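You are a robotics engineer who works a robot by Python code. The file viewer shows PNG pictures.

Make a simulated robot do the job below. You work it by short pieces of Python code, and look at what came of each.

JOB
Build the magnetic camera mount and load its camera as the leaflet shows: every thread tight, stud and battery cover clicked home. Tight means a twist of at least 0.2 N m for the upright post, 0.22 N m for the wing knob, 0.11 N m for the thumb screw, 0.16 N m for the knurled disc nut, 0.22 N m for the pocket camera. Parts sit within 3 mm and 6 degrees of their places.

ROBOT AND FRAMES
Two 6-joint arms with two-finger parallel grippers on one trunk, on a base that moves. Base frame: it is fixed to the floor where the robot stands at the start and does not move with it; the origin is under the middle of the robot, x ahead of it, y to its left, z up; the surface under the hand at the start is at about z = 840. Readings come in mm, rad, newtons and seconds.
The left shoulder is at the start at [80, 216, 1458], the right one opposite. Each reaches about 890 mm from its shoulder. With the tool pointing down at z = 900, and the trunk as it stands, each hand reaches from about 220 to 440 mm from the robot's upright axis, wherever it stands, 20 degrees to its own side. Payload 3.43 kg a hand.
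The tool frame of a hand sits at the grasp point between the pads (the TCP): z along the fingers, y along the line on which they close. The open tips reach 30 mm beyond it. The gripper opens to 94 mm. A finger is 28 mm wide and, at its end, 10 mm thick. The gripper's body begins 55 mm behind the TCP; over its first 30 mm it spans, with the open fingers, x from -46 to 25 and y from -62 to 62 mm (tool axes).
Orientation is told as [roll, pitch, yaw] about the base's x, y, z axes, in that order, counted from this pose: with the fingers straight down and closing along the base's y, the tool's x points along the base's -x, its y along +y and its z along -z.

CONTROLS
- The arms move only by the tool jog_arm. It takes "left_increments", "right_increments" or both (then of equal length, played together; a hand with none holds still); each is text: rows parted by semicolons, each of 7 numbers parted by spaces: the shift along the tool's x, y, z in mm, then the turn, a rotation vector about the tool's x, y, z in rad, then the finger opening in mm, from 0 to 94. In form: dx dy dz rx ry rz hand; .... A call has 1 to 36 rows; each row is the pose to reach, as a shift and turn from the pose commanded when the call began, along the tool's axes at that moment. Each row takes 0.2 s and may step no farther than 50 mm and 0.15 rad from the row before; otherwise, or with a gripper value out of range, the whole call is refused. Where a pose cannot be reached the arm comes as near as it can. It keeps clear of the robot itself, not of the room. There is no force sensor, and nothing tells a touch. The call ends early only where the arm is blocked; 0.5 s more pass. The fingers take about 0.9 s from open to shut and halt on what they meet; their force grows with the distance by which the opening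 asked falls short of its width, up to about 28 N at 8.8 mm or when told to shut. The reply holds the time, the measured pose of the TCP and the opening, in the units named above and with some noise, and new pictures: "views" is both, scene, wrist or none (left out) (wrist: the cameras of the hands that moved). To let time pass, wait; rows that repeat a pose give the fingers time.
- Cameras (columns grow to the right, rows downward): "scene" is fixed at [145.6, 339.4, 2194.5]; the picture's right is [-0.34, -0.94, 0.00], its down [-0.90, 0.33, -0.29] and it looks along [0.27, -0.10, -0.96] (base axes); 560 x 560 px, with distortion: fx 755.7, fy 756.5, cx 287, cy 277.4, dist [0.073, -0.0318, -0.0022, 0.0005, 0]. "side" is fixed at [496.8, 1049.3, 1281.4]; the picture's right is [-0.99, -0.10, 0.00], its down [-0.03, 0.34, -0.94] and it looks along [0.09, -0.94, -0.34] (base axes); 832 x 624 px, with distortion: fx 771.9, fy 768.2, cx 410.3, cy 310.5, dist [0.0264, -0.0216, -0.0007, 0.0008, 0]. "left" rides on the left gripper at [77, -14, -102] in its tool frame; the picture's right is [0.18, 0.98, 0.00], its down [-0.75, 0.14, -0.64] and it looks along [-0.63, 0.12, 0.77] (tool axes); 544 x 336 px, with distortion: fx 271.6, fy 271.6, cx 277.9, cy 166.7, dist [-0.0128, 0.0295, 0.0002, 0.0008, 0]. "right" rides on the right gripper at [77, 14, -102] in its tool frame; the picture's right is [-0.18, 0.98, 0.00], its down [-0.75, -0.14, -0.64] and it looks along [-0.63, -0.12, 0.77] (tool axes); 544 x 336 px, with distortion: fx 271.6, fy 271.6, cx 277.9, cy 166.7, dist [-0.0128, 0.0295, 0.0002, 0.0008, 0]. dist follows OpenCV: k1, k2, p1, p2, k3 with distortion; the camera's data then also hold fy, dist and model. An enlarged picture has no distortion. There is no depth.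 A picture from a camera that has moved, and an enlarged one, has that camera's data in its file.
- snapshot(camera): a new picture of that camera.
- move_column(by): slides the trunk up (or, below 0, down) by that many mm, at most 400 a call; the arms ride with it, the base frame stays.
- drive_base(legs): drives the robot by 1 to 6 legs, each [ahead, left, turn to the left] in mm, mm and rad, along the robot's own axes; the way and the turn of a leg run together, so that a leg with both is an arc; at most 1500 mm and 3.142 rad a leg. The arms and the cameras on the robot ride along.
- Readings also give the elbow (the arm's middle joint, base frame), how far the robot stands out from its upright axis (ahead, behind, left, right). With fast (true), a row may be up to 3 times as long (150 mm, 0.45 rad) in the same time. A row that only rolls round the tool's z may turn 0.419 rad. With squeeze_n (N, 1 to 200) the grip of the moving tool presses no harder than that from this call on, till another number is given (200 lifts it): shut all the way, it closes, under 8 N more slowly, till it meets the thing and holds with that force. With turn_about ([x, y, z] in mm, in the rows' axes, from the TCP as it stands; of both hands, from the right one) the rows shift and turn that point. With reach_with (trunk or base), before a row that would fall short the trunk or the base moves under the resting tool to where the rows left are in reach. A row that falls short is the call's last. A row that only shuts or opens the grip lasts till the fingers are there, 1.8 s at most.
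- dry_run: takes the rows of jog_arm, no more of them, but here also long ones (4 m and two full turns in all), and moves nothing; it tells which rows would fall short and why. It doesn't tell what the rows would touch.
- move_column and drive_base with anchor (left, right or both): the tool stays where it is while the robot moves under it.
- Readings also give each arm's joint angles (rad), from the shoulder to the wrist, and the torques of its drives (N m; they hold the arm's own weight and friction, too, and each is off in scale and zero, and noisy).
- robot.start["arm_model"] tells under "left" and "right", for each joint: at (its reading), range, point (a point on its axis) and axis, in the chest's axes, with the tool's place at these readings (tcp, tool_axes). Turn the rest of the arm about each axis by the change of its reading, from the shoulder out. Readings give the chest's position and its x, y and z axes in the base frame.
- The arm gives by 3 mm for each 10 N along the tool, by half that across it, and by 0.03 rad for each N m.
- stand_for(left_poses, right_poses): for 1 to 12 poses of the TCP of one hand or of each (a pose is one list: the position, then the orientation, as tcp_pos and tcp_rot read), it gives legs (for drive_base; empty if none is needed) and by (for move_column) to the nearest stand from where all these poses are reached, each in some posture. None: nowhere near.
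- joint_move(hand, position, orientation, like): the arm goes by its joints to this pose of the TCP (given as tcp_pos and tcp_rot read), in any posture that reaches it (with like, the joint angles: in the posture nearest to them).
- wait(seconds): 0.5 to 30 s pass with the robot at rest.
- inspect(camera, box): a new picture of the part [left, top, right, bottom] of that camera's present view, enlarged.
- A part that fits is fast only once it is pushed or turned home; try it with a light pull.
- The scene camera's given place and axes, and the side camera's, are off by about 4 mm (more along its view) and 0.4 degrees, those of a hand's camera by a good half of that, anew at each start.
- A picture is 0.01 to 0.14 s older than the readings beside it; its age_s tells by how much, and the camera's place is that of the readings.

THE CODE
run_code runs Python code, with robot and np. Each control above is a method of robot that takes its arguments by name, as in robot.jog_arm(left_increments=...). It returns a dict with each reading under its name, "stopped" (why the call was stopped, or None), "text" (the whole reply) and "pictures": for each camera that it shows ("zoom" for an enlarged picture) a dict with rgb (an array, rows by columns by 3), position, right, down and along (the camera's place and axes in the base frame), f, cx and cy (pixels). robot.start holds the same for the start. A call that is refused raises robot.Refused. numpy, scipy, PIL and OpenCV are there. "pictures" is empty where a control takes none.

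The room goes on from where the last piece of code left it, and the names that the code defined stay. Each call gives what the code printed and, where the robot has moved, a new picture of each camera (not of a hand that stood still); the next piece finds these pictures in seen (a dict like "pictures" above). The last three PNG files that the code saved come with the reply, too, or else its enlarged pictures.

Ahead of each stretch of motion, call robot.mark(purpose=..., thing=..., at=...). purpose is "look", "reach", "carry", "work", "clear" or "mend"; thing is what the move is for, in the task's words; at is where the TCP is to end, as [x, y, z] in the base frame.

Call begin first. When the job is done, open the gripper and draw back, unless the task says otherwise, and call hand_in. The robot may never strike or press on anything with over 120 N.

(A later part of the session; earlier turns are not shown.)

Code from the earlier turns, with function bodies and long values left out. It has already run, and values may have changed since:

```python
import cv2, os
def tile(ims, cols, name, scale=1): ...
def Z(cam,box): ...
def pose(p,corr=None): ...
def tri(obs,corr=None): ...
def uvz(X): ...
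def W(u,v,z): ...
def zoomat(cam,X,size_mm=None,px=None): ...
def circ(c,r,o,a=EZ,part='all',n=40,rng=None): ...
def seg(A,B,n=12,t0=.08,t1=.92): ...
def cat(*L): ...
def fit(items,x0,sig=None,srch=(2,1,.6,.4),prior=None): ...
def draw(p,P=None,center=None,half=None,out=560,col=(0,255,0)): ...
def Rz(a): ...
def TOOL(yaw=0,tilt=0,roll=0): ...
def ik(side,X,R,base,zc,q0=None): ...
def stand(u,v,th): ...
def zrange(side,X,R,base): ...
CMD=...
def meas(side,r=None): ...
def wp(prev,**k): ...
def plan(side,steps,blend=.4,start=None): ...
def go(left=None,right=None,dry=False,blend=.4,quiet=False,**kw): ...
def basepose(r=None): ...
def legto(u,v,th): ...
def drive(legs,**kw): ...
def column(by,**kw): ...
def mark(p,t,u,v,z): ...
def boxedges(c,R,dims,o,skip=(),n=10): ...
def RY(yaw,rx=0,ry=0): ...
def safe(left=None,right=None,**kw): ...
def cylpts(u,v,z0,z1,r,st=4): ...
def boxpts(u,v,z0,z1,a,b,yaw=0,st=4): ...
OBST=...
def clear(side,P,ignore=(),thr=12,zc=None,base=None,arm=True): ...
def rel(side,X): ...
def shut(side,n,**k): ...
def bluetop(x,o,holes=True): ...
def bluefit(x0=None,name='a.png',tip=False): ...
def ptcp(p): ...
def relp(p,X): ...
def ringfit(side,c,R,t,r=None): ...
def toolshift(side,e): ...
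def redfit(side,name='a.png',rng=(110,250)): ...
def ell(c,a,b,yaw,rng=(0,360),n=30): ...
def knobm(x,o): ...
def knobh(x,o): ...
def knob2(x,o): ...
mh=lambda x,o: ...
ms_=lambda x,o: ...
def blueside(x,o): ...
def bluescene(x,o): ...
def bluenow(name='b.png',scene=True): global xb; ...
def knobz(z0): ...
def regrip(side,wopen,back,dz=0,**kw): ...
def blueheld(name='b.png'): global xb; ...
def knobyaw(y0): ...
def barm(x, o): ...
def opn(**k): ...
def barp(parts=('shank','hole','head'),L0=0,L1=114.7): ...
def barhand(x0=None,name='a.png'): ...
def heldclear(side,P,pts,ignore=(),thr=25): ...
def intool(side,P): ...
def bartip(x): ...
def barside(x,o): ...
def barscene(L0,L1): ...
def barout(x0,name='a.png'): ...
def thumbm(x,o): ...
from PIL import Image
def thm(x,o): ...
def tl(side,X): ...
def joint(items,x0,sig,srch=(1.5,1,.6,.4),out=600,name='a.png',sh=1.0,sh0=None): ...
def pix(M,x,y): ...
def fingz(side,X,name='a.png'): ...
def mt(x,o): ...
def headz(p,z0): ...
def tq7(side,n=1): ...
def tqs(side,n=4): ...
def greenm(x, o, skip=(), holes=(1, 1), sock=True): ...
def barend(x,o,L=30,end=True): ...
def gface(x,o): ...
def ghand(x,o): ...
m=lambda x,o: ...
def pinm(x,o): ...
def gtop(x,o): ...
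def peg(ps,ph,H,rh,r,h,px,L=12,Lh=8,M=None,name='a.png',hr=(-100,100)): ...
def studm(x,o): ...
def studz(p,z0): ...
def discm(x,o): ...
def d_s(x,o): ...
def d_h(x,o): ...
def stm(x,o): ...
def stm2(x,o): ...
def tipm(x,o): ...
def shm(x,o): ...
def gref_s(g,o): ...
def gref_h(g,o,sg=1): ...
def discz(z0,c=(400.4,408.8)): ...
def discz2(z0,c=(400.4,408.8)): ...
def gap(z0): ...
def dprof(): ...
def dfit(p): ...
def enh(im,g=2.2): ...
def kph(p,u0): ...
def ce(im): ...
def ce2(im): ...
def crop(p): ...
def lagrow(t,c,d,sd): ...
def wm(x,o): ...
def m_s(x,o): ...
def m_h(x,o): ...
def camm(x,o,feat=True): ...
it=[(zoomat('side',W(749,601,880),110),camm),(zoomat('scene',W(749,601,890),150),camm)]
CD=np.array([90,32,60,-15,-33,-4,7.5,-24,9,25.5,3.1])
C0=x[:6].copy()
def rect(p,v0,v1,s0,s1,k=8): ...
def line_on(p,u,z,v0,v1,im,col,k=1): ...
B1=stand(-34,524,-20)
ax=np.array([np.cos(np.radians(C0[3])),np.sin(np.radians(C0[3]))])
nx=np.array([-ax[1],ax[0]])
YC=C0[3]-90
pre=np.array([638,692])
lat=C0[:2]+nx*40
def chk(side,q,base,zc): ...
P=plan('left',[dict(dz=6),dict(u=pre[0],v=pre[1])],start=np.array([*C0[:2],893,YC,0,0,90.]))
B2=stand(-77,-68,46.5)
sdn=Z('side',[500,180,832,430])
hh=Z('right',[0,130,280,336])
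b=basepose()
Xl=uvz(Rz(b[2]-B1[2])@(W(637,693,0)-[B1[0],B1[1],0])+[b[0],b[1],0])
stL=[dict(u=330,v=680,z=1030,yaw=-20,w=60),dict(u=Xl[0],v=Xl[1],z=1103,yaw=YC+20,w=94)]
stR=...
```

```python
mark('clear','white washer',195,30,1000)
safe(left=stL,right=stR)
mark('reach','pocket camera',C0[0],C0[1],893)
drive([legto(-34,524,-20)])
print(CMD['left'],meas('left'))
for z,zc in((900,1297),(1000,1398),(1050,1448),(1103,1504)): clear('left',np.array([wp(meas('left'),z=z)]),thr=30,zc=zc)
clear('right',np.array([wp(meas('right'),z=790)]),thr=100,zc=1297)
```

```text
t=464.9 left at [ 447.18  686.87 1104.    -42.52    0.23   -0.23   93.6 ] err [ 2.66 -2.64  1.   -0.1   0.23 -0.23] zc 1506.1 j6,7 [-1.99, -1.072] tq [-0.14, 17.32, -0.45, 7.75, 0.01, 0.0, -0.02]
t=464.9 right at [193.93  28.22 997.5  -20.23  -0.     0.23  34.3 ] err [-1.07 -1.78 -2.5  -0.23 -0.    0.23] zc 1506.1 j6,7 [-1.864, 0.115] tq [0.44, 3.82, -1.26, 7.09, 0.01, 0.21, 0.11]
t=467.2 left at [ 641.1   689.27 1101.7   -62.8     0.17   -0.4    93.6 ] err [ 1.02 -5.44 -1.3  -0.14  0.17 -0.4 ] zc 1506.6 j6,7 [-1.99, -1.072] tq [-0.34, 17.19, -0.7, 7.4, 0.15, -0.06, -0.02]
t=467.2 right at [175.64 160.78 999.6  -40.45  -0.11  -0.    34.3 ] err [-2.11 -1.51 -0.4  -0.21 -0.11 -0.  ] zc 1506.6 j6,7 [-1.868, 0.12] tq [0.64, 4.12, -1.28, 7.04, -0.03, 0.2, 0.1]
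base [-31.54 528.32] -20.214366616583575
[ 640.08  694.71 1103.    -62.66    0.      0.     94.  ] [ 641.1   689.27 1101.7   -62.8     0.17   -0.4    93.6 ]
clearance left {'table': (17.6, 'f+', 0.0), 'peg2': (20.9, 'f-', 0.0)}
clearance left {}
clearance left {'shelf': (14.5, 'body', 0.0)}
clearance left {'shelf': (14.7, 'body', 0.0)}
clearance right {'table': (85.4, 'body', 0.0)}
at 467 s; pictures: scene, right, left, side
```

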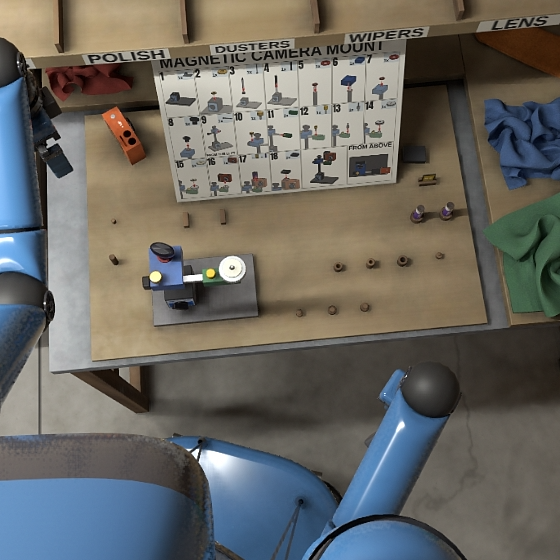

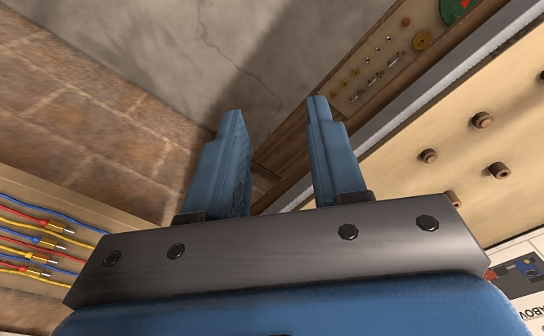

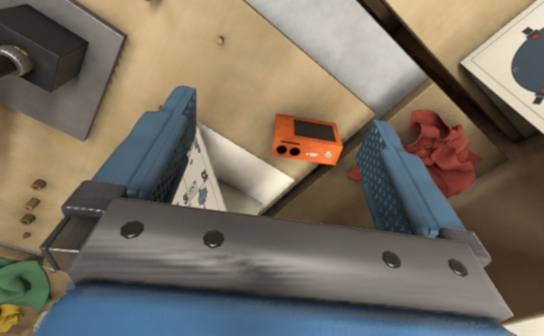

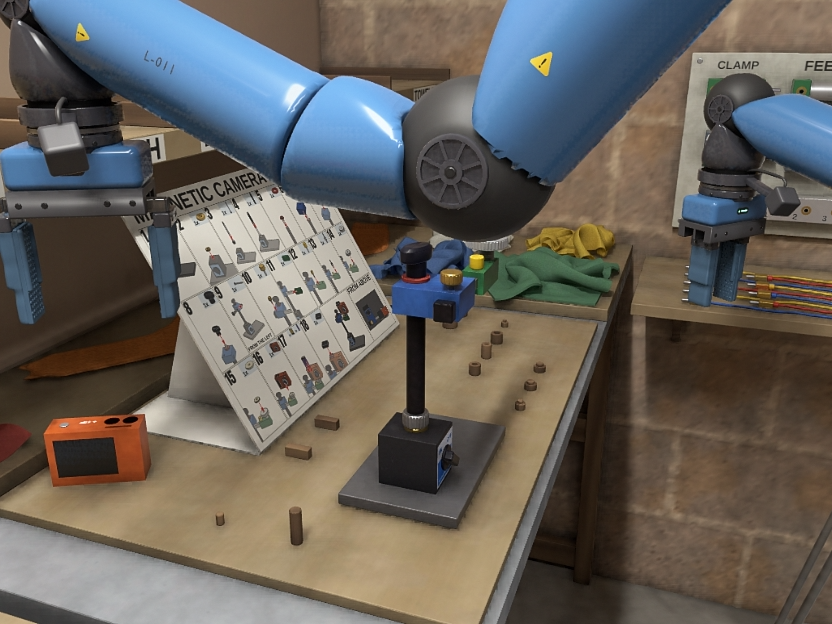

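```python
CMD['left'][:3]+=[1.5,-4.3,0]; CMD['right'][:3]+=[-1.5,-1.5,-1]
column(-207)
st=[dict(u=lat[0],v=lat[1],z=893,yaw=YC,sp=110),dict(t=.3)]
clear('left',plan('left',st),thr=25); safe(left=st)
def camh(x,o): return camm(x,o)
ph=zoomat('left',W(C0[0],C0[1],885),150); Image.fromarray(cv2.resize(ph['rgb'],None,fx=2,fy=2,interpolation=cv2.INTER_CUBIC)).save('s1.png')
tile([draw(ph,camm(C0,pose(ph)[0])[0],out=800)],1,'s2.png')
```

```text
t=470.3 left at [638.86 687.55 898.   -62.68   0.23  -0.17  93.6 ] err [-2.72 -2.86  2.   -0.03  0.23 -0.17] zc 1301.1 j6,7 [-1.984, -1.072] tq [-0.08, 16.7, -0.51, 7.95, 0.03, -0.08, 0.0]
t=470.3 right at [173.85 157.73 792.1  -40.45  -0.11   0.06  34.3 ] err [-2.4  -3.06  0.1  -0.21 -0.11  0.06] zc 1301.1 j6,7 [-1.861, 0.12] tq [1.05, 3.45, -1.19, 6.77, 0.08, 0.3, 0.04]
chest moved -205.5
clearance left {'shelf': (13.8, 'ball', 5.0), 'table': (11.0, 'f+', 6.0), 'camera': (9.2, 'F-', 7.0), 'peg2': (22.1, 'f-', 0.0)}
t=472.9 left at [728.08 634.77 894.1  -62.68   0.23  -0.17  93.6 ] err [-2.67 -2.13  1.1  -0.27  0.23 -0.17] zc 1301.1 j6,7 [-1.719, -0.99] tq [-0.14, 21.69, -0.62, 7.54, 0.03, -0.02, -0.05]
at 473 s; pictures: scene, right, left, side, s1.png, s2.png
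```

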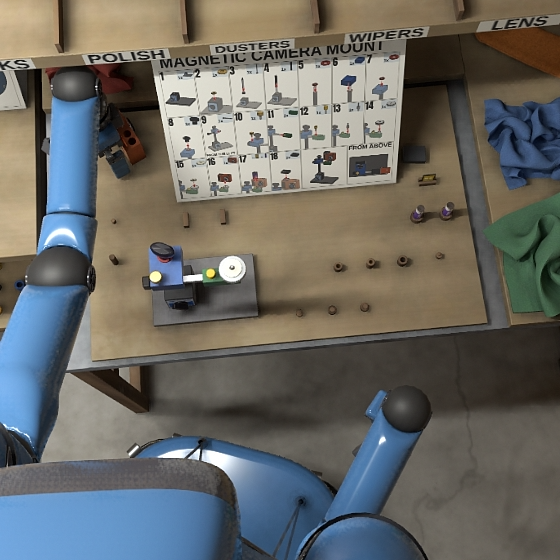

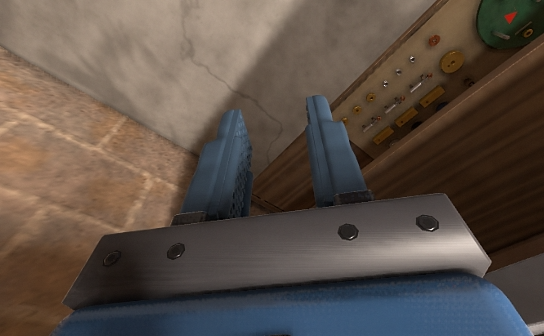

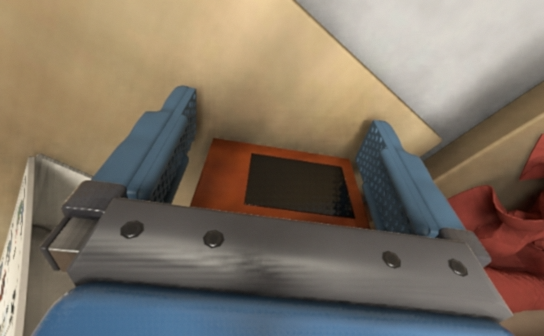

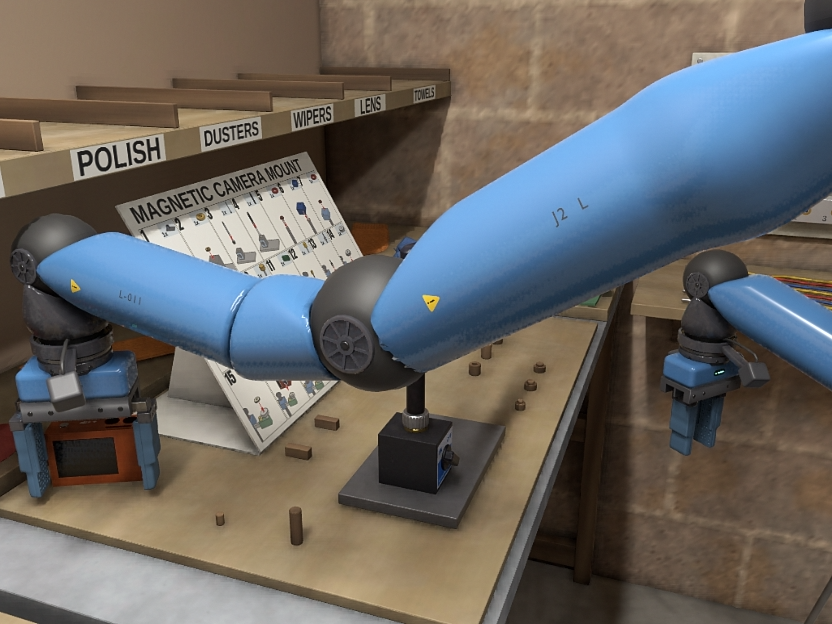

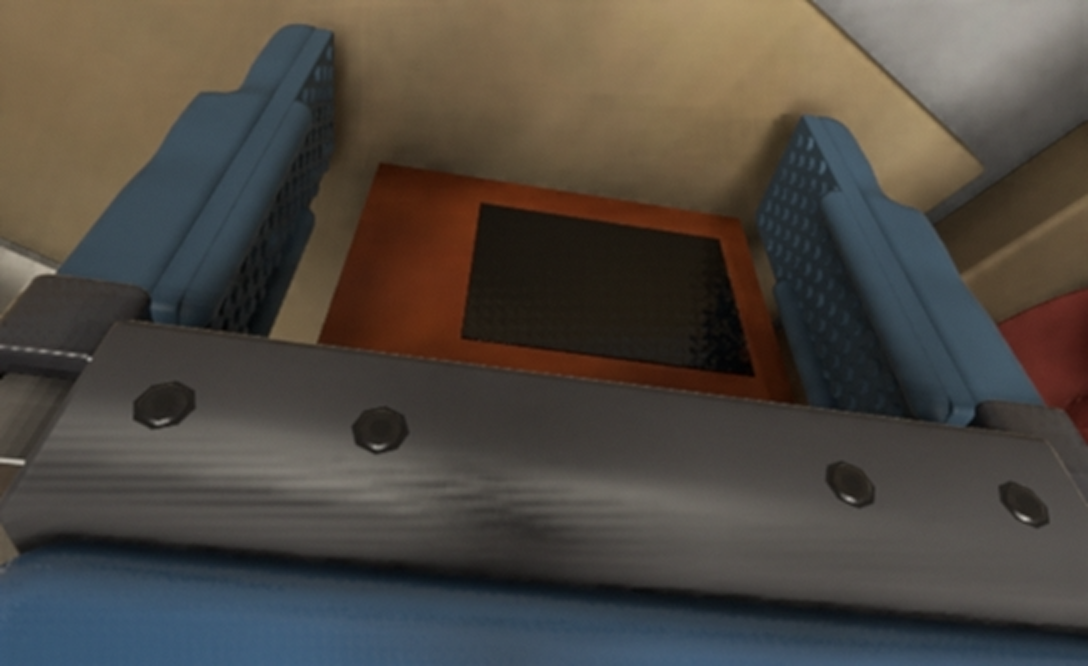

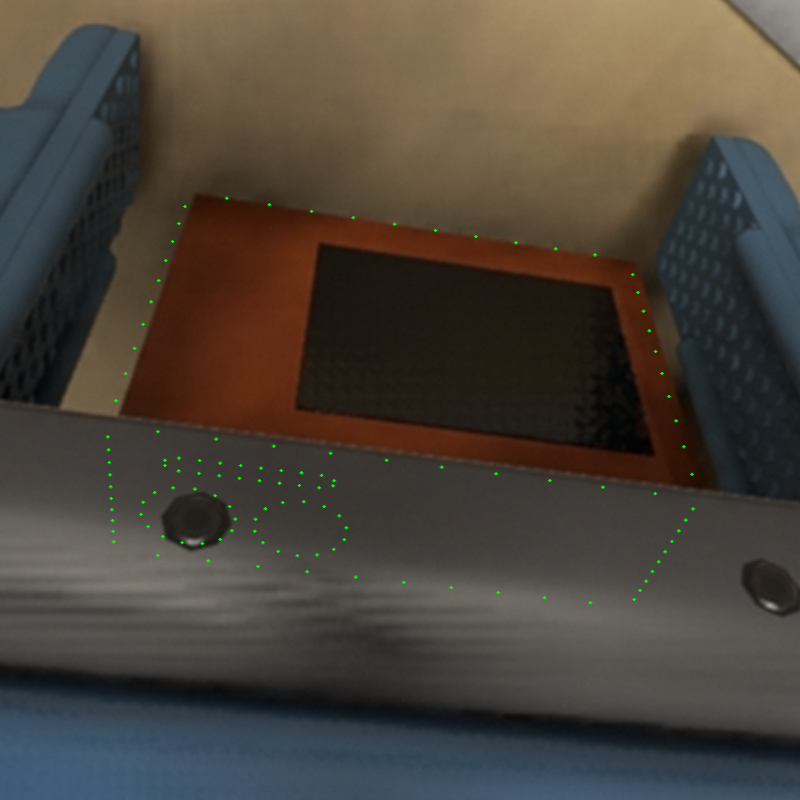

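```python
def scr(x,o,S=None):
    S=SD if S is None else S; R=RY(*x[3:6]); c=W(*x[:3])+R[:,1]*16.4; P_=[c+R[:,0]*a+R[:,2]*b_ for a,b_ in[(S[0],S[2]),(S[1],S[2]),(S[1],S[3]),(S[0],S[3])]]
    return cat(*[seg(P_[i],P_[(i+1)%4],8) for i in range(4)])
pcs=it[0][0]; SD=fit([(pcs,lambda s_,o:scr(C0,o,s_))],[-20,38,-8,-50],[3,3,3,3],srch=(4,2,1,.6,.4)); print(SD,fit.rms); im0=draw(pcs,scr(C0,None)[0],out=600)
def backm(x,o,top=.8):
    R=RY(*x[3:6]); c=W(*x[:3])+R[:,1]*16; a=R[:,0]*44.95; z=R[:,2]*59.8
    return cat(seg(c-a-z,c+a-z,14),seg(c-a-z,c-a,10,.05,top),seg(c+a-z,c+a,10,.05,top),scr(x,o))
x=joint([(ph,backm)],C0,[.01,.01,.01,.5,.01,.01],srch=(2.5,1.5,1,.6,.4),sh=2,out=600); e=tl('left',x); T_,R_=ptcp(ph); print('in tool',e,'yaw rel',np.degrees(np.arctan2(*(R_.T@RY(*x[3:6])[:,0])[[0,1]])),uvz(T_))
pS=zoomat('side',W(740,620,880),130)
def fing(side,T,R,w,o,sg=1):
    L=[]
    for s_ in(1,-1):
        y=s_*(w/2+1.3); A=T+R@[sg*14,y,30]; L+=[seg(A,T+R@[sg*14,y,6],6),seg(A,T+R@[-sg*14,y,30],6)]
    return cat(*L)
tile([im0,draw(pS,fing('left',T_+W(*(-joint.sh['left'])),R_,93.6,None)[0],out=900)],2,'s1.png')
```

```text
[-20.07  37.81  -7.76 -49.7 ] 0.01633673978760365
fit [749.28 601.44 911.63  27.3    0.     0.  ] shift {'left': array([0.73, 1.13, 1.12])} rms 0.10 (66, 66)
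in tool [-39.37   4.73 -19.3 ] yaw rel 0.01608308090148814 [727.68 635.33 893.42]
at 473 s; pictures: a.png, s1.png
```

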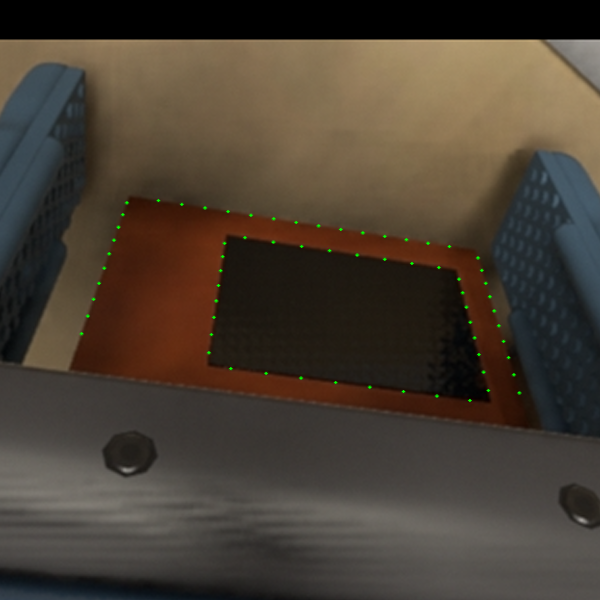

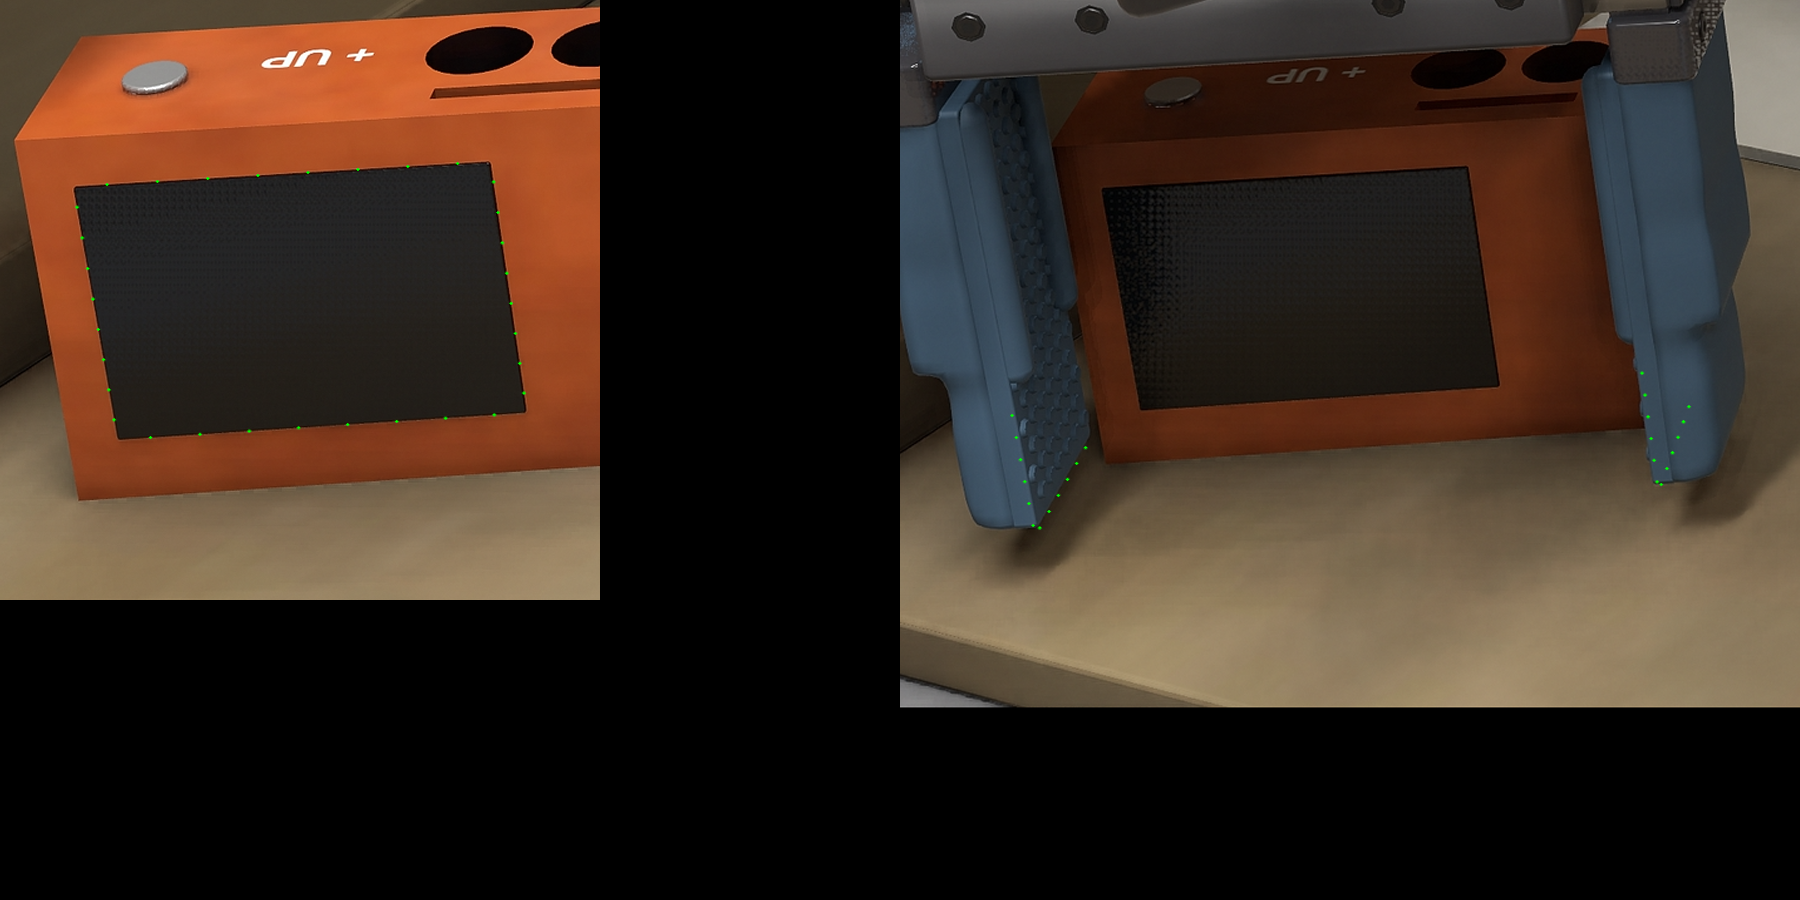

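```python
Tt=T_-W(*joint.sh['left'])
def tl_line(T,R,x,y,z0,z1,n=14): return np.array([T+R@[x,y,z] for z in np.linspace(z0,z1,n)])
ims=[]
for s_ in(1,-1):
    c=Tt+R_@[14,s_*47,0]; p=zoomat('side',c); im=draw(p,np.vstack([tl_line(Tt,R_,14,s_*46.8,-25,28),tl_line(Tt,R_,14,s_*44.8,-25,28)]),c,170,700); ims.append(im)
for s_ in(1,-1):
    c=T_+R_@[14,s_*47,0]; p=zoomat('left',c); T2,R2=ptcp(p); im=draw(p,np.vstack([tl_line(T2,R2,14,s_*46.8,-25,28),tl_line(T2,R2,14,s_*44.8,-25,28)]),c,160,700); ims.append(enh(im,1.5))
tile(ims,2,'s1.png')
```

```text
at 473 s; pictures: s1.png
```

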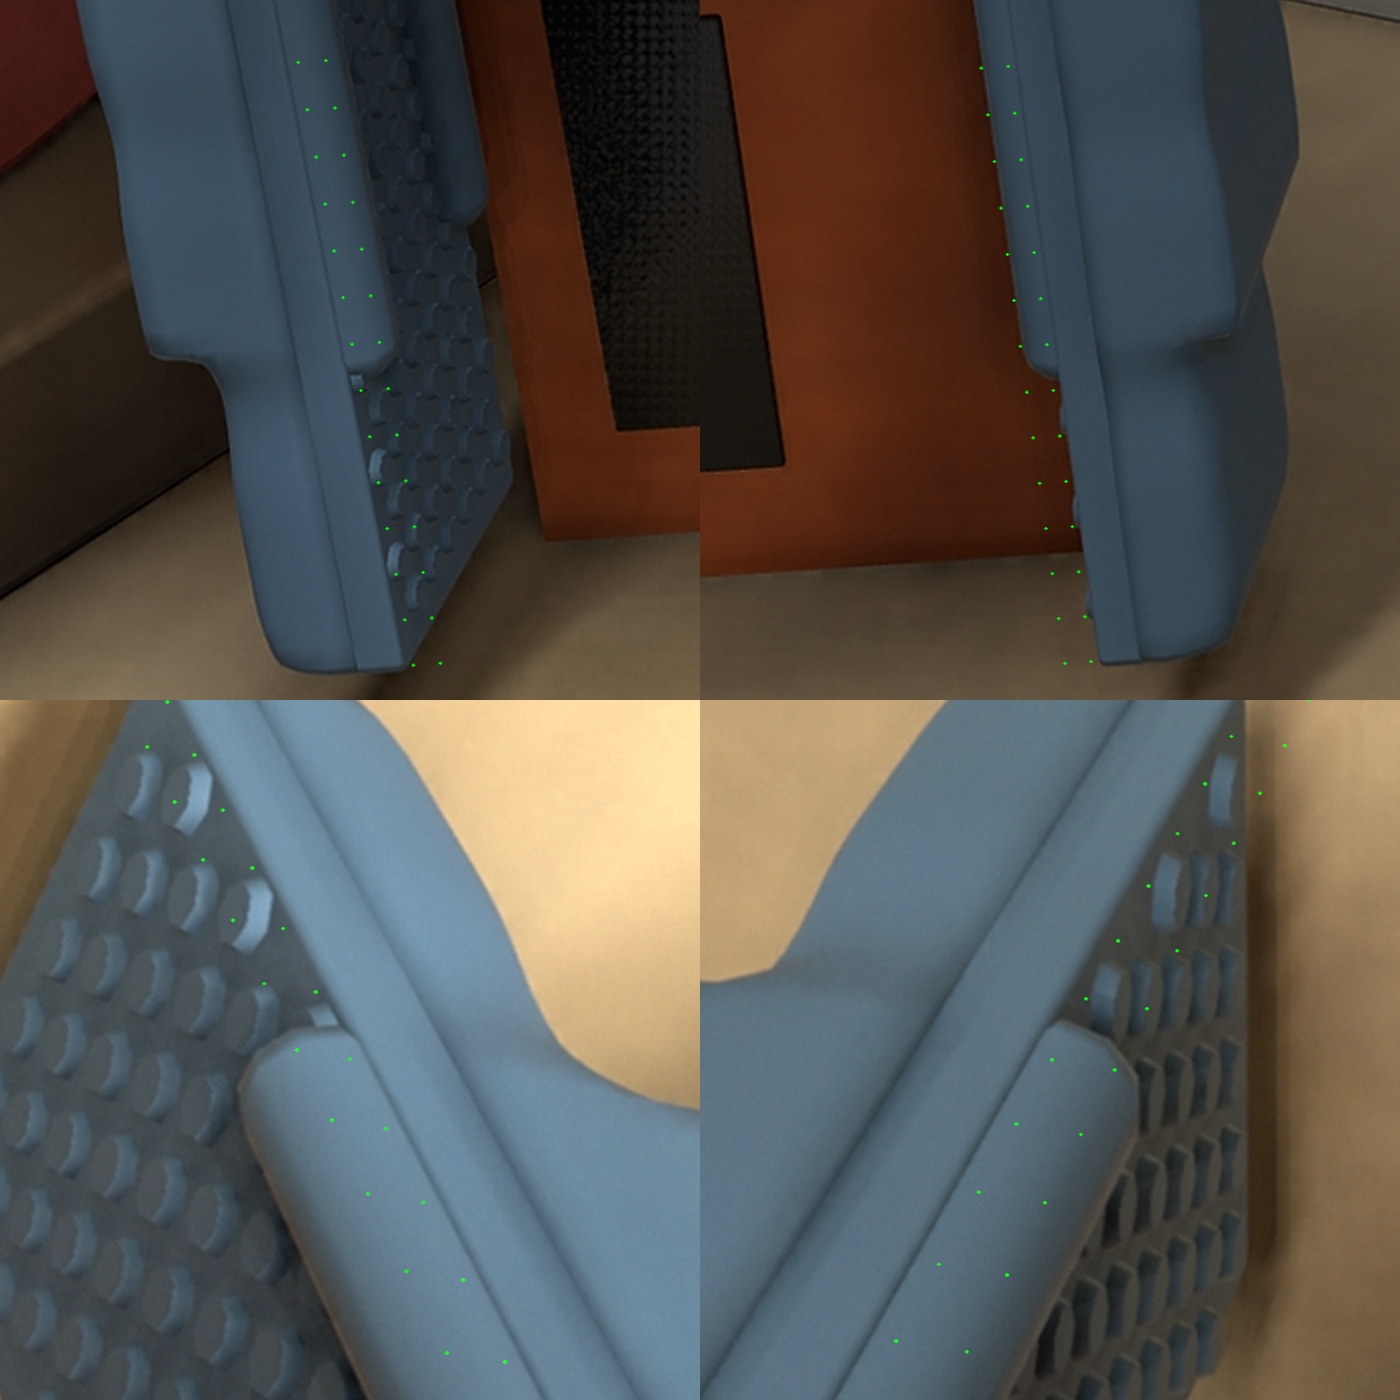

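```python
s1=toolshift('left',[-5,e[1],0]); s2=toolshift('left',[-7.6,0,0])
pS0=zoomat('side',W(740,620,880),130)
safe(left=[dict(s1,sp=30),dict(s2,sp=15),dict(t=.3)])
pS=zoomat('side',W(740,620,880),130); ph=zoomat('left',W(C0[0],C0[1],885),150)
xs=[fit([(p,lambda x,o:scr([x[0],x[1],C0[2],x[2],x[3],0],o))],[C0[0],C0[1],C0[3],0],[1,1,1,1],srch=(2,1,.6,.4)) for p in(pS0,pS)]; print(xs)
x=joint([(ph,lambda x,o:backm(x,o,.9))],C0,[.01,.01,.01,.5,.01,.01],srch=(2.5,1.5,1,.6,.4),sh=2,out=700,sh0=joint.sh); e=tl('left',x); print(e)
tile([pS0['rgb'],pS['rgb']],2,'s1.png')
```

```text
t=474.6 left at [738.27 626.15 893.8  -62.68   0.23  -0.17  93.6 ] err [-2.51 -1.77  0.8  -0.27  0.23 -0.17] zc 1301.1 j6,7 [-1.667, -0.977] tq [0.06, 22.24, -0.78, 7.57, 0.11, 0.04, -0.03]
[array([749.28, 601.41,  27.55,   0.01]), array([750.25, 600.33,  26.29,   0.08])]
fit [749.28 601.44 911.63  25.95  -0.     0.  ] shift {'left': array([ 3.07, -2.36, -7.98])} rms 0.16 (49, 66)
[-28.1    0.23  -9.79]
at 475 s; pictures: scene, left, side, a.png, s1.png
```

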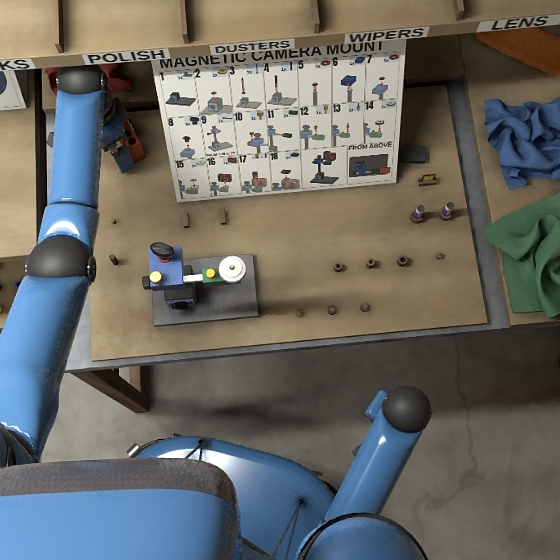

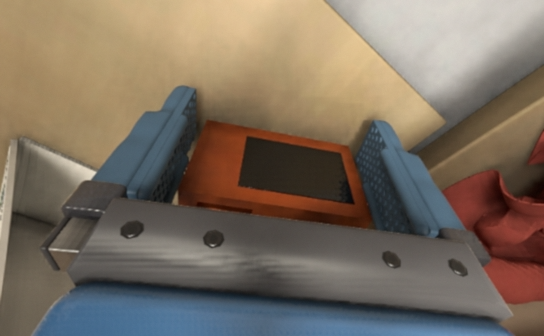

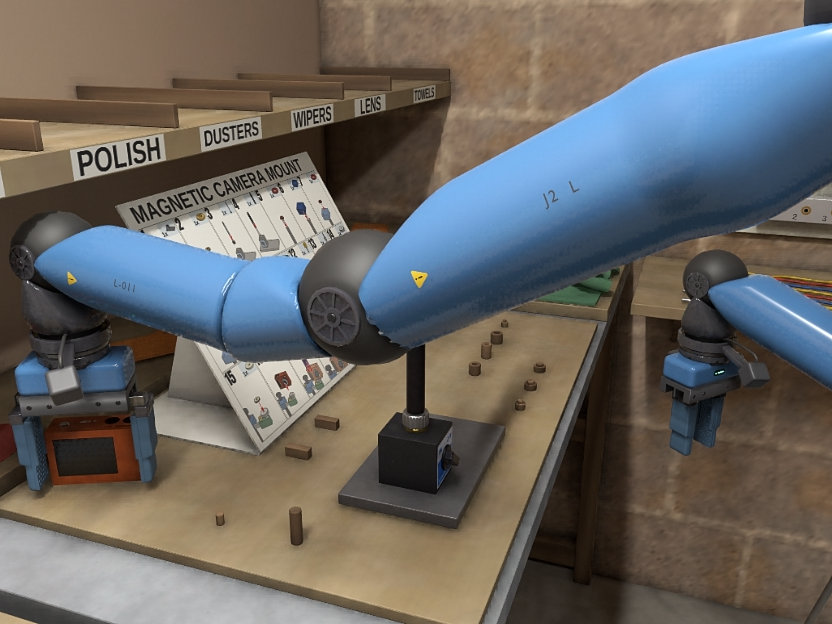

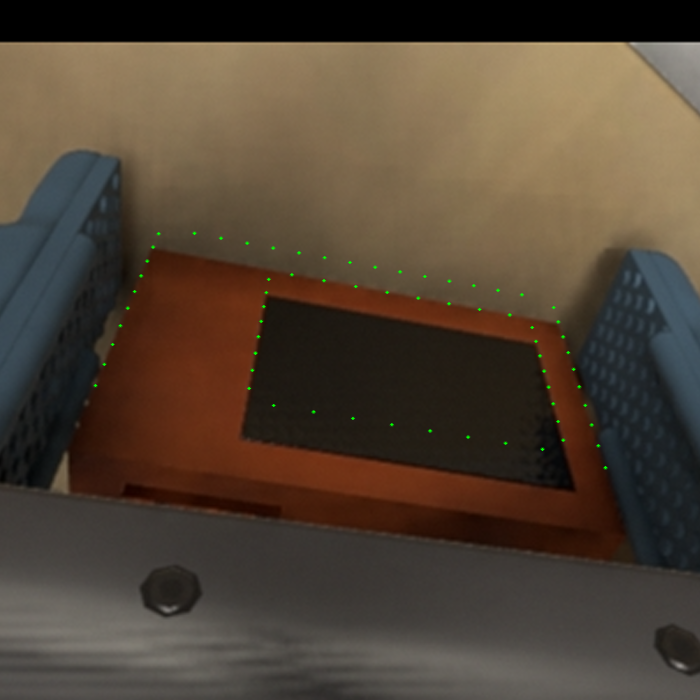

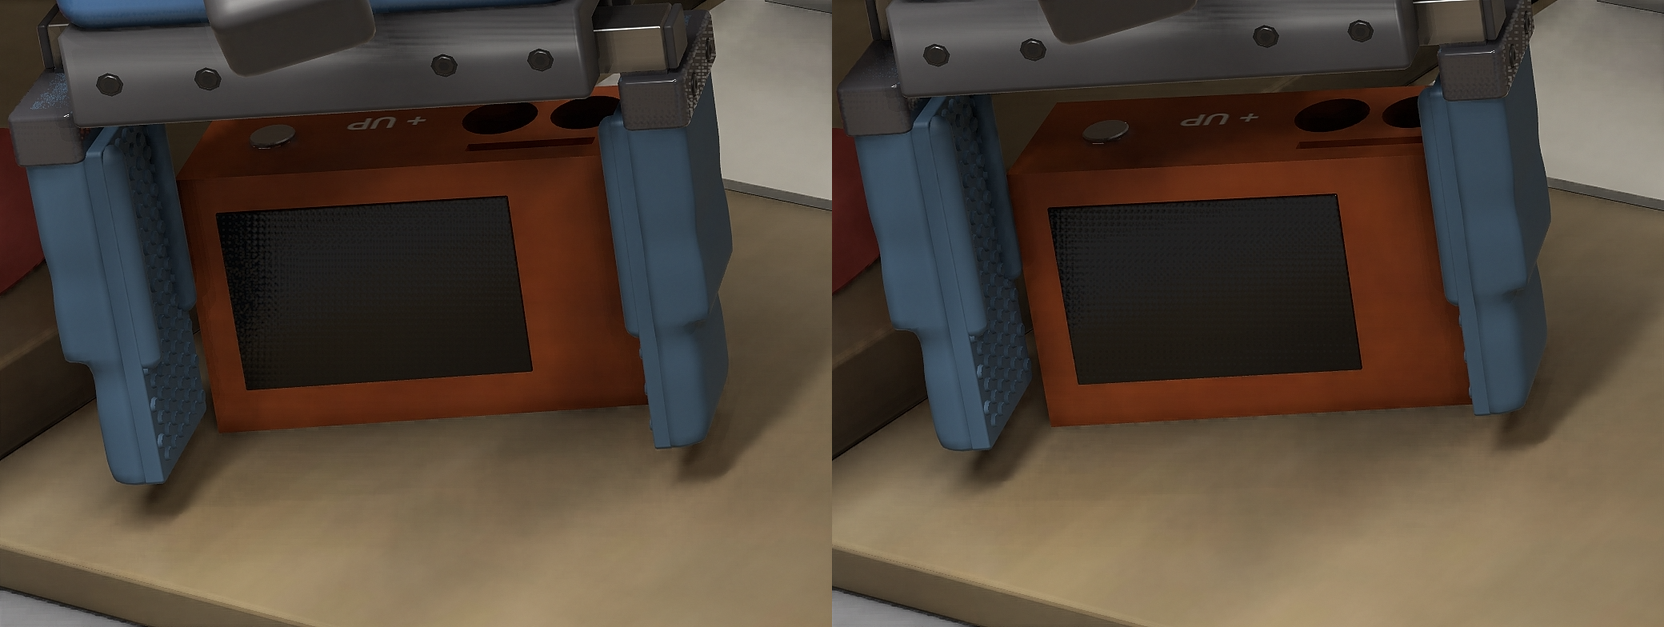

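```python
C1=np.array([750.25,600.33,911.63,26.29,0,0]); CMD['left'][:3]+=[-3.8,-2.7,-.7]
def hboxes(side,w):
    sy=-14 if side=='left' else 14
    B={'f+':([-14,w/2,5],[14,w/2+10,30]),'f-':([-14,-w/2-10,5],[14,-w/2,30]),'F+':([-15,w/2,-55],[15,w/2+17,5]),'F-':([-15,-w/2-17,-55],[15,-w/2,5]),
       'body':([-25,-max(54,w/2+17),-120],[25,max(54,w/2+17),-55]),'box':([-46,-20,-120],[-25,20,-68]),'cam':([62,sy-16,-135],[108,sy+16,-92]),'arm':([25,sy-8,-145],[80,sy+8,-115]),'wrist':([-38,-38,-165],[38,38,-115])}
    for a in(1,-1):
        for b in(1,-1): B['rib%d%d'%(a,b)]=([min(a*9.3,a*14),min(b*w/2,b*(w/2-2.4)),-55],[max(a*9.3,a*14),max(b*w/2,b*(w/2-2.4)),5.7])
    return B
def cpose(C,n,h,t,xo=0):
    a=np.radians(C[3]); return dict(u=C[0]-np.sin(a)*n+np.cos(a)*xo,v=C[1]+np.cos(a)*n+np.sin(a)*xo,z=C[2]+h,yaw=C[3]-90,tilt=t)
OBST['camera']=boxpts(C1[0],C1[1],852,911.7,90,32,C1[3],1.5)
OBST['leaflet']=np.vstack([OBST['leaflet'],[[618+147*s_,515,857+259*s_] for s_ in np.linspace(0,1,100)]])
st=[dict(cpose(C1,42,-17,3),sp=40),dict(cpose(C1,47,3.8,26),rs=25),dict(t=.3)]
P=plan('left',st); clear('left',P[1:],thr=25)
clear('left',plan('left',[cpose(C1,12.5,3.8,26)],start=P[-1]),thr=25)
safe(left=st)
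pS=zoomat('side',W(740,620,880),130); ph=zoomat('left',W(C1[0],C1[1],885),150)
xs=fit([(pS,lambda x,o:scr([x[0],x[1],C0[2],x[2],0,0],o))],[C1[0],C1[1],C1[3]],[1,1,1],srch=(2,1,.6,.4)); print(xs,fit.rms)
tile([pS['rgb'],draw(ph,backm(C1,None)[0],out=627)],2,'s1.png')
```

```text
clearance left {'shelf': (10.0, 'ball', 2.0), 'table': (11.4, 'f-', 0.0), 'camera': (4.8, 'F-', 0.0)}
clearance left {'shelf': (15.4, 'ball', 2.0), 'camera': (2.0, 'f-', 2.0)}
t=476.8 left at [730.38 643.01 916.7  -63.72  25.78  -0.46  93.6 ] err [ 0.95  0.54  1.27 -0.01 -0.22 -0.46] zc 1301.0 j6,7 [-1.662, -1.073] tq [-0.02, 20.21, -0.66, 8.17, 0.39, 0.1, 0.03]
[750.28 599.54  27.14] 0.049473262738013536
at 477 s; pictures: scene, left, side, s1.png
```

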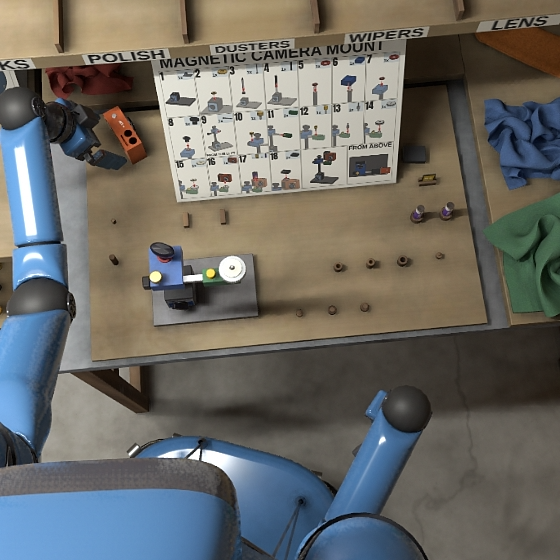

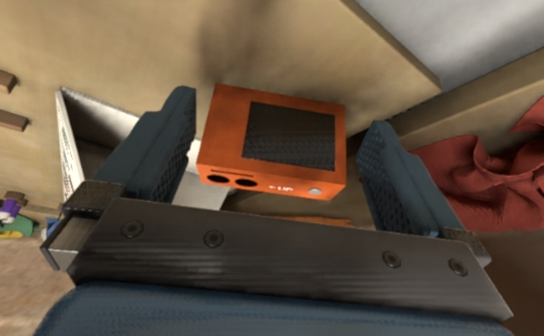

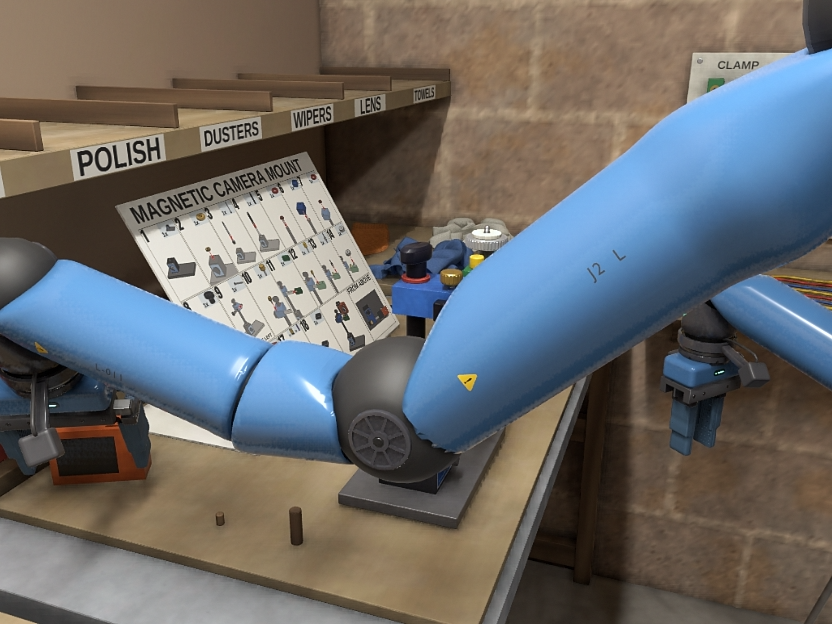

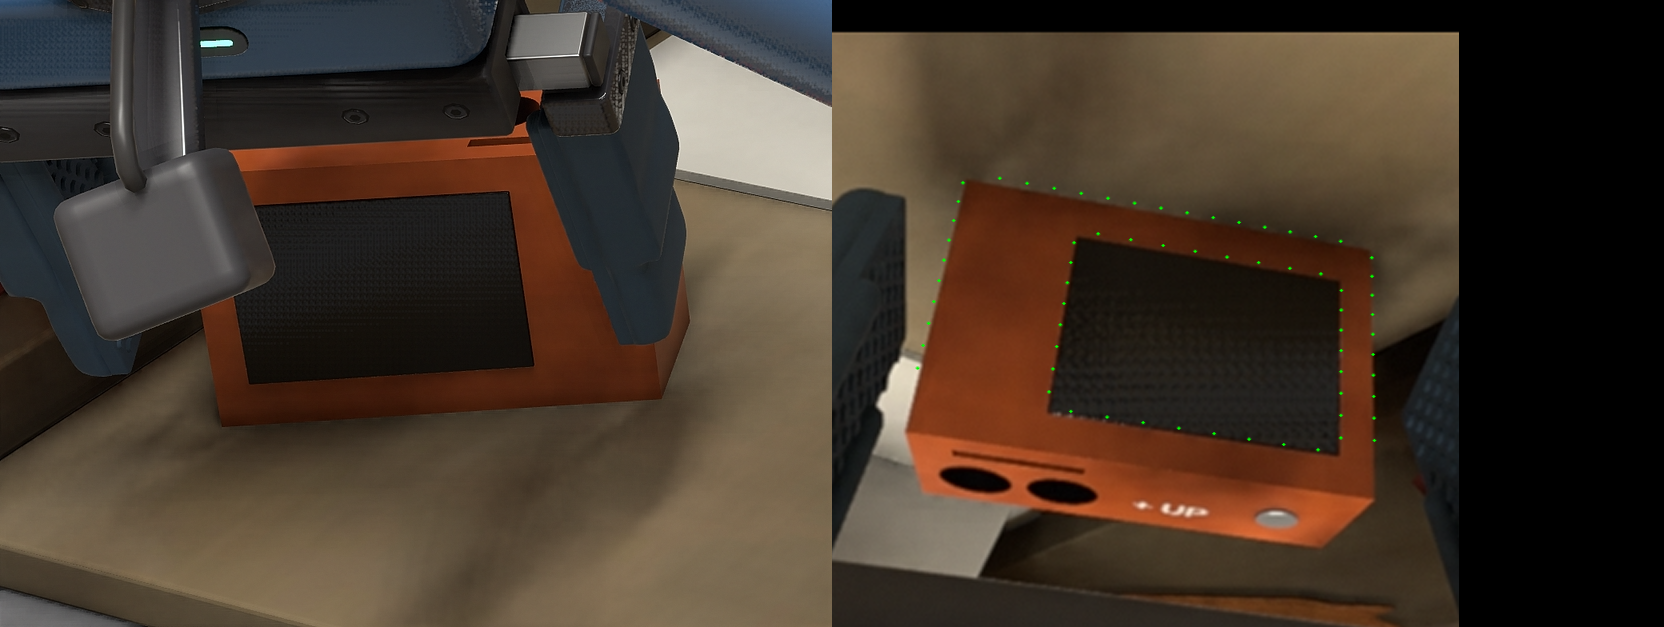

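```python
def camall(x,o,feat=True):
    R=RY(*x[3:6]); c=W(*x[:3]); L=[camm(x,o,feat)]
    if (o-c)@R[:,1]>30: L.append(scr(x,o))
    return cat(*L)
x=joint([(zoomat('scene',W(750,600,890),150),camm),(ph,lambda x,o:cat(boxedges(W(*x[:3]),RY(*x[3:6]),CD[:3],o),scr(x,o)))],[750.28,599.54,911.63,27.14,0,0],[.5,.5,.05,.5,.01,.01],srch=(2.5,1.5,1,.6,.4),sh=2,out=700)
def campose(side,x):
    """the camera's pose as the commanded frame sees it"""
    T_,R_=ptcp(joint.pic[side]); Rq=TOOL(*CMD[side][3:6]); e=tl(side,x); Rc=Rq@R_.T@RY(*x[3:6]); X=uvz(W(*CMD[side][:3])+Rq@e); a=uvz(Rc[:,0]); z=uvz(Rc[:,2])
    print('in tool',e,'commanded frame',X,'yaw %.2f'%np.degrees(np.arctan2(a[1],a[0])),'lean',np.degrees(z[:2])); return np.array([*X,np.degrees(np.arctan2(a[1],a[0])),0,0])
C1=x.copy(); Cc=campose('left',x)
```

```text
fit [750.28 599.54 911.62  27.13  -0.     0.  ] shift {'left': array([ 1.03, -0.37,  0.42])} rms 0.14 (237, 240)
in tool [-41.12  -0.33  24.66] commanded frame [750.3  599.49 911.29] yaw 27.15 lean [-0.5   0.11]
at 477 s; pictures: a.png
```

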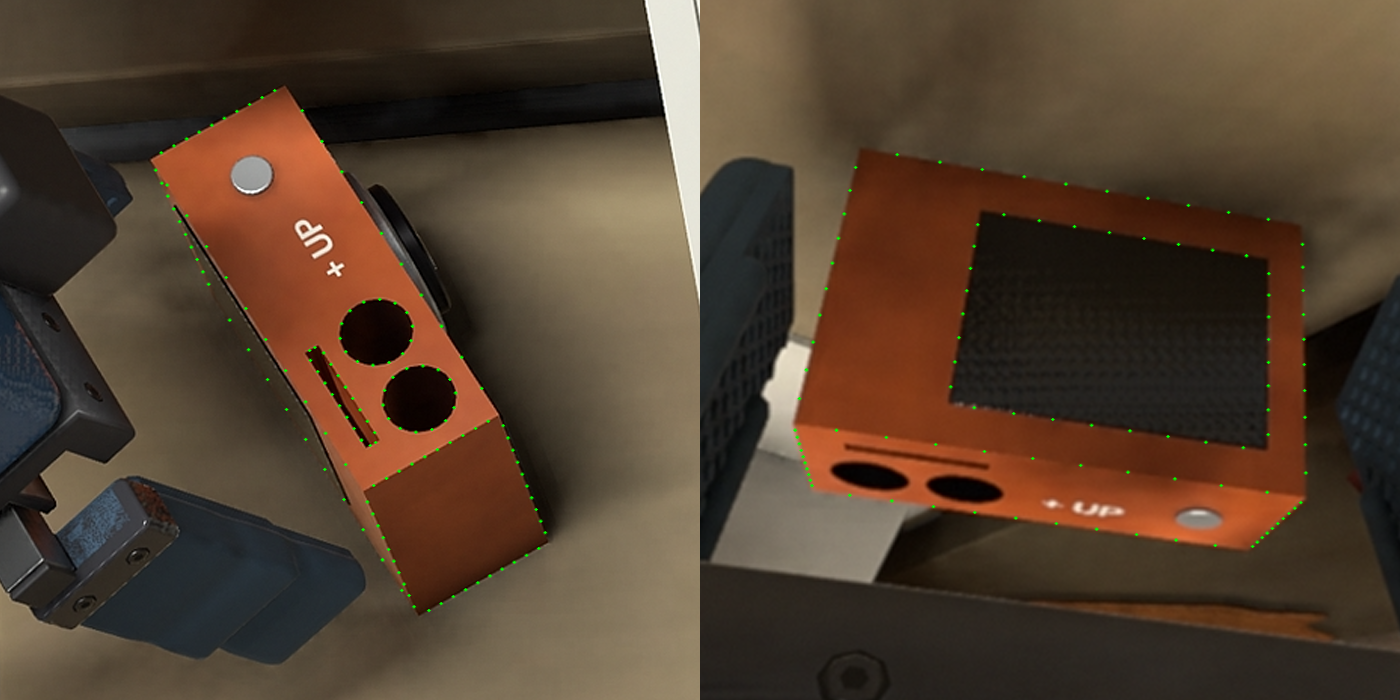

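```python
safe(left=[dict(cpose(Cc,43,4.2,26),t=.25),dict(cpose(Cc,12.8,4.2,26),sp=35)])
shut('left',200)
ph=zoomat('left',W(C1[0],C1[1],890),150)
def heldcam(x,o): 
    R=RY(*x[3:6]); c=W(*x[:3]); a=R[:,0]*45; l=R[:,1]*16; z=R[:,2]*59.8
    return cat(seg(c+l-a-z,c+l+a-z,14),seg(c+l-a*.7,c+l+a*.8,14),seg(c-l-a*.7,c-l+a*.8,14),scr(x,o),circ(c+R[:,0]*CD[3]+R[:,1]*CD[5],CD[6],o,R[:,2],n=14))
x=joint([(zoomat('side',W(750,600,880),130),lambda x,o:tuple(a[16:24] for a in scr(x,o))),(ph,heldcam)],C1,[.3,.3,.1,.3,.5,.2],srch=(2.5,1.5,1,.6,.4),sh=2,out=700,sh0=joint.sh); Cc=campose('left',x)
del OBST['camera']
C2=np.array([656,603,Cc[2],80,0,0]); Cm=np.array([705,612,Cc[2]+4,45,0,0]); 
q=CMD['left']; dlt=np.array([q[0],q[1]])-Cc[:2]; n_=dlt@[-np.sin(np.radians(Cc[3])),np.cos(np.radians(Cc[3]))]; h_=q[2]-Cc[2]; print(n_,h_)
st=[dict(dz=4,t=.3),dict(cpose(Cm,n_,h_,26),sp=90,rs=30),dict(cpose(C2,n_,h_+4,26),sp=90,rs=35),dict(dz=-4.3,t=.4),dict(t=.2)]
P=plan('left',st); P[:,6]=90; clear('left',P,thr=35); heldclear('left',P,intool('left',boxpts(Cc[0],Cc[1],852,911.7,90,50,Cc[3],4)),ignore=('table',),thr=40); go(left=st,dry=True)
for t_,h in((26,13),(13,11),(0,7.7)): print(chk('left',list(cpose(C2,0,h,t_).values())+[0],basepose(),1301))
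```

```text
t=478.9 left at [745.81 610.65 915.3  -62.74  26.3   -0.23  93.6 ] err [ 1.35 -0.23 -0.19  0.11  0.3  -0.23] zc 1301.0 j6,7 [-1.592, -1.028] tq [-0.87, 20.77, -0.47, 7.88, 0.35, 0.19, 0.0]
t=480.0 left at [745.59 610.28 915.1  -62.68  26.13  -0.4   89.7 ] err [ 1.14 -0.6  -0.39  0.17  0.13 -0.4 ] zc 1301.7 j6,7 [-1.595, -1.026] tq [-0.19, 21.19, -0.61, 7.97, 0.46, 0.23, -0.02]
fit [750.42 599.26 911.69  27.08   0.48   0.09] shift {'left': array([0.19, 1.29, 0.53])} rms 0.14 (96, 96)
in tool [-9.56  0.08  9.03] commanded frame [750.25 599.75 911.57] yaw 27.08 lean [-0.01 -0.68]
12.54530267549553 3.9248341897576893
clearance left {'leaflet': (26.6, 'F-', 13.0), 'shelf': (14.0, 'ball', 1.0), 'table': (30.2, 'f+', 13.0)}
held {'ledge': (26.3, np.float64(0.0))}
15 rows: every row is in reach
(0.352, 498)
(0.159, 534)
(0.022, 577)
at 480 s; pictures: scene, left, side, a.png
```

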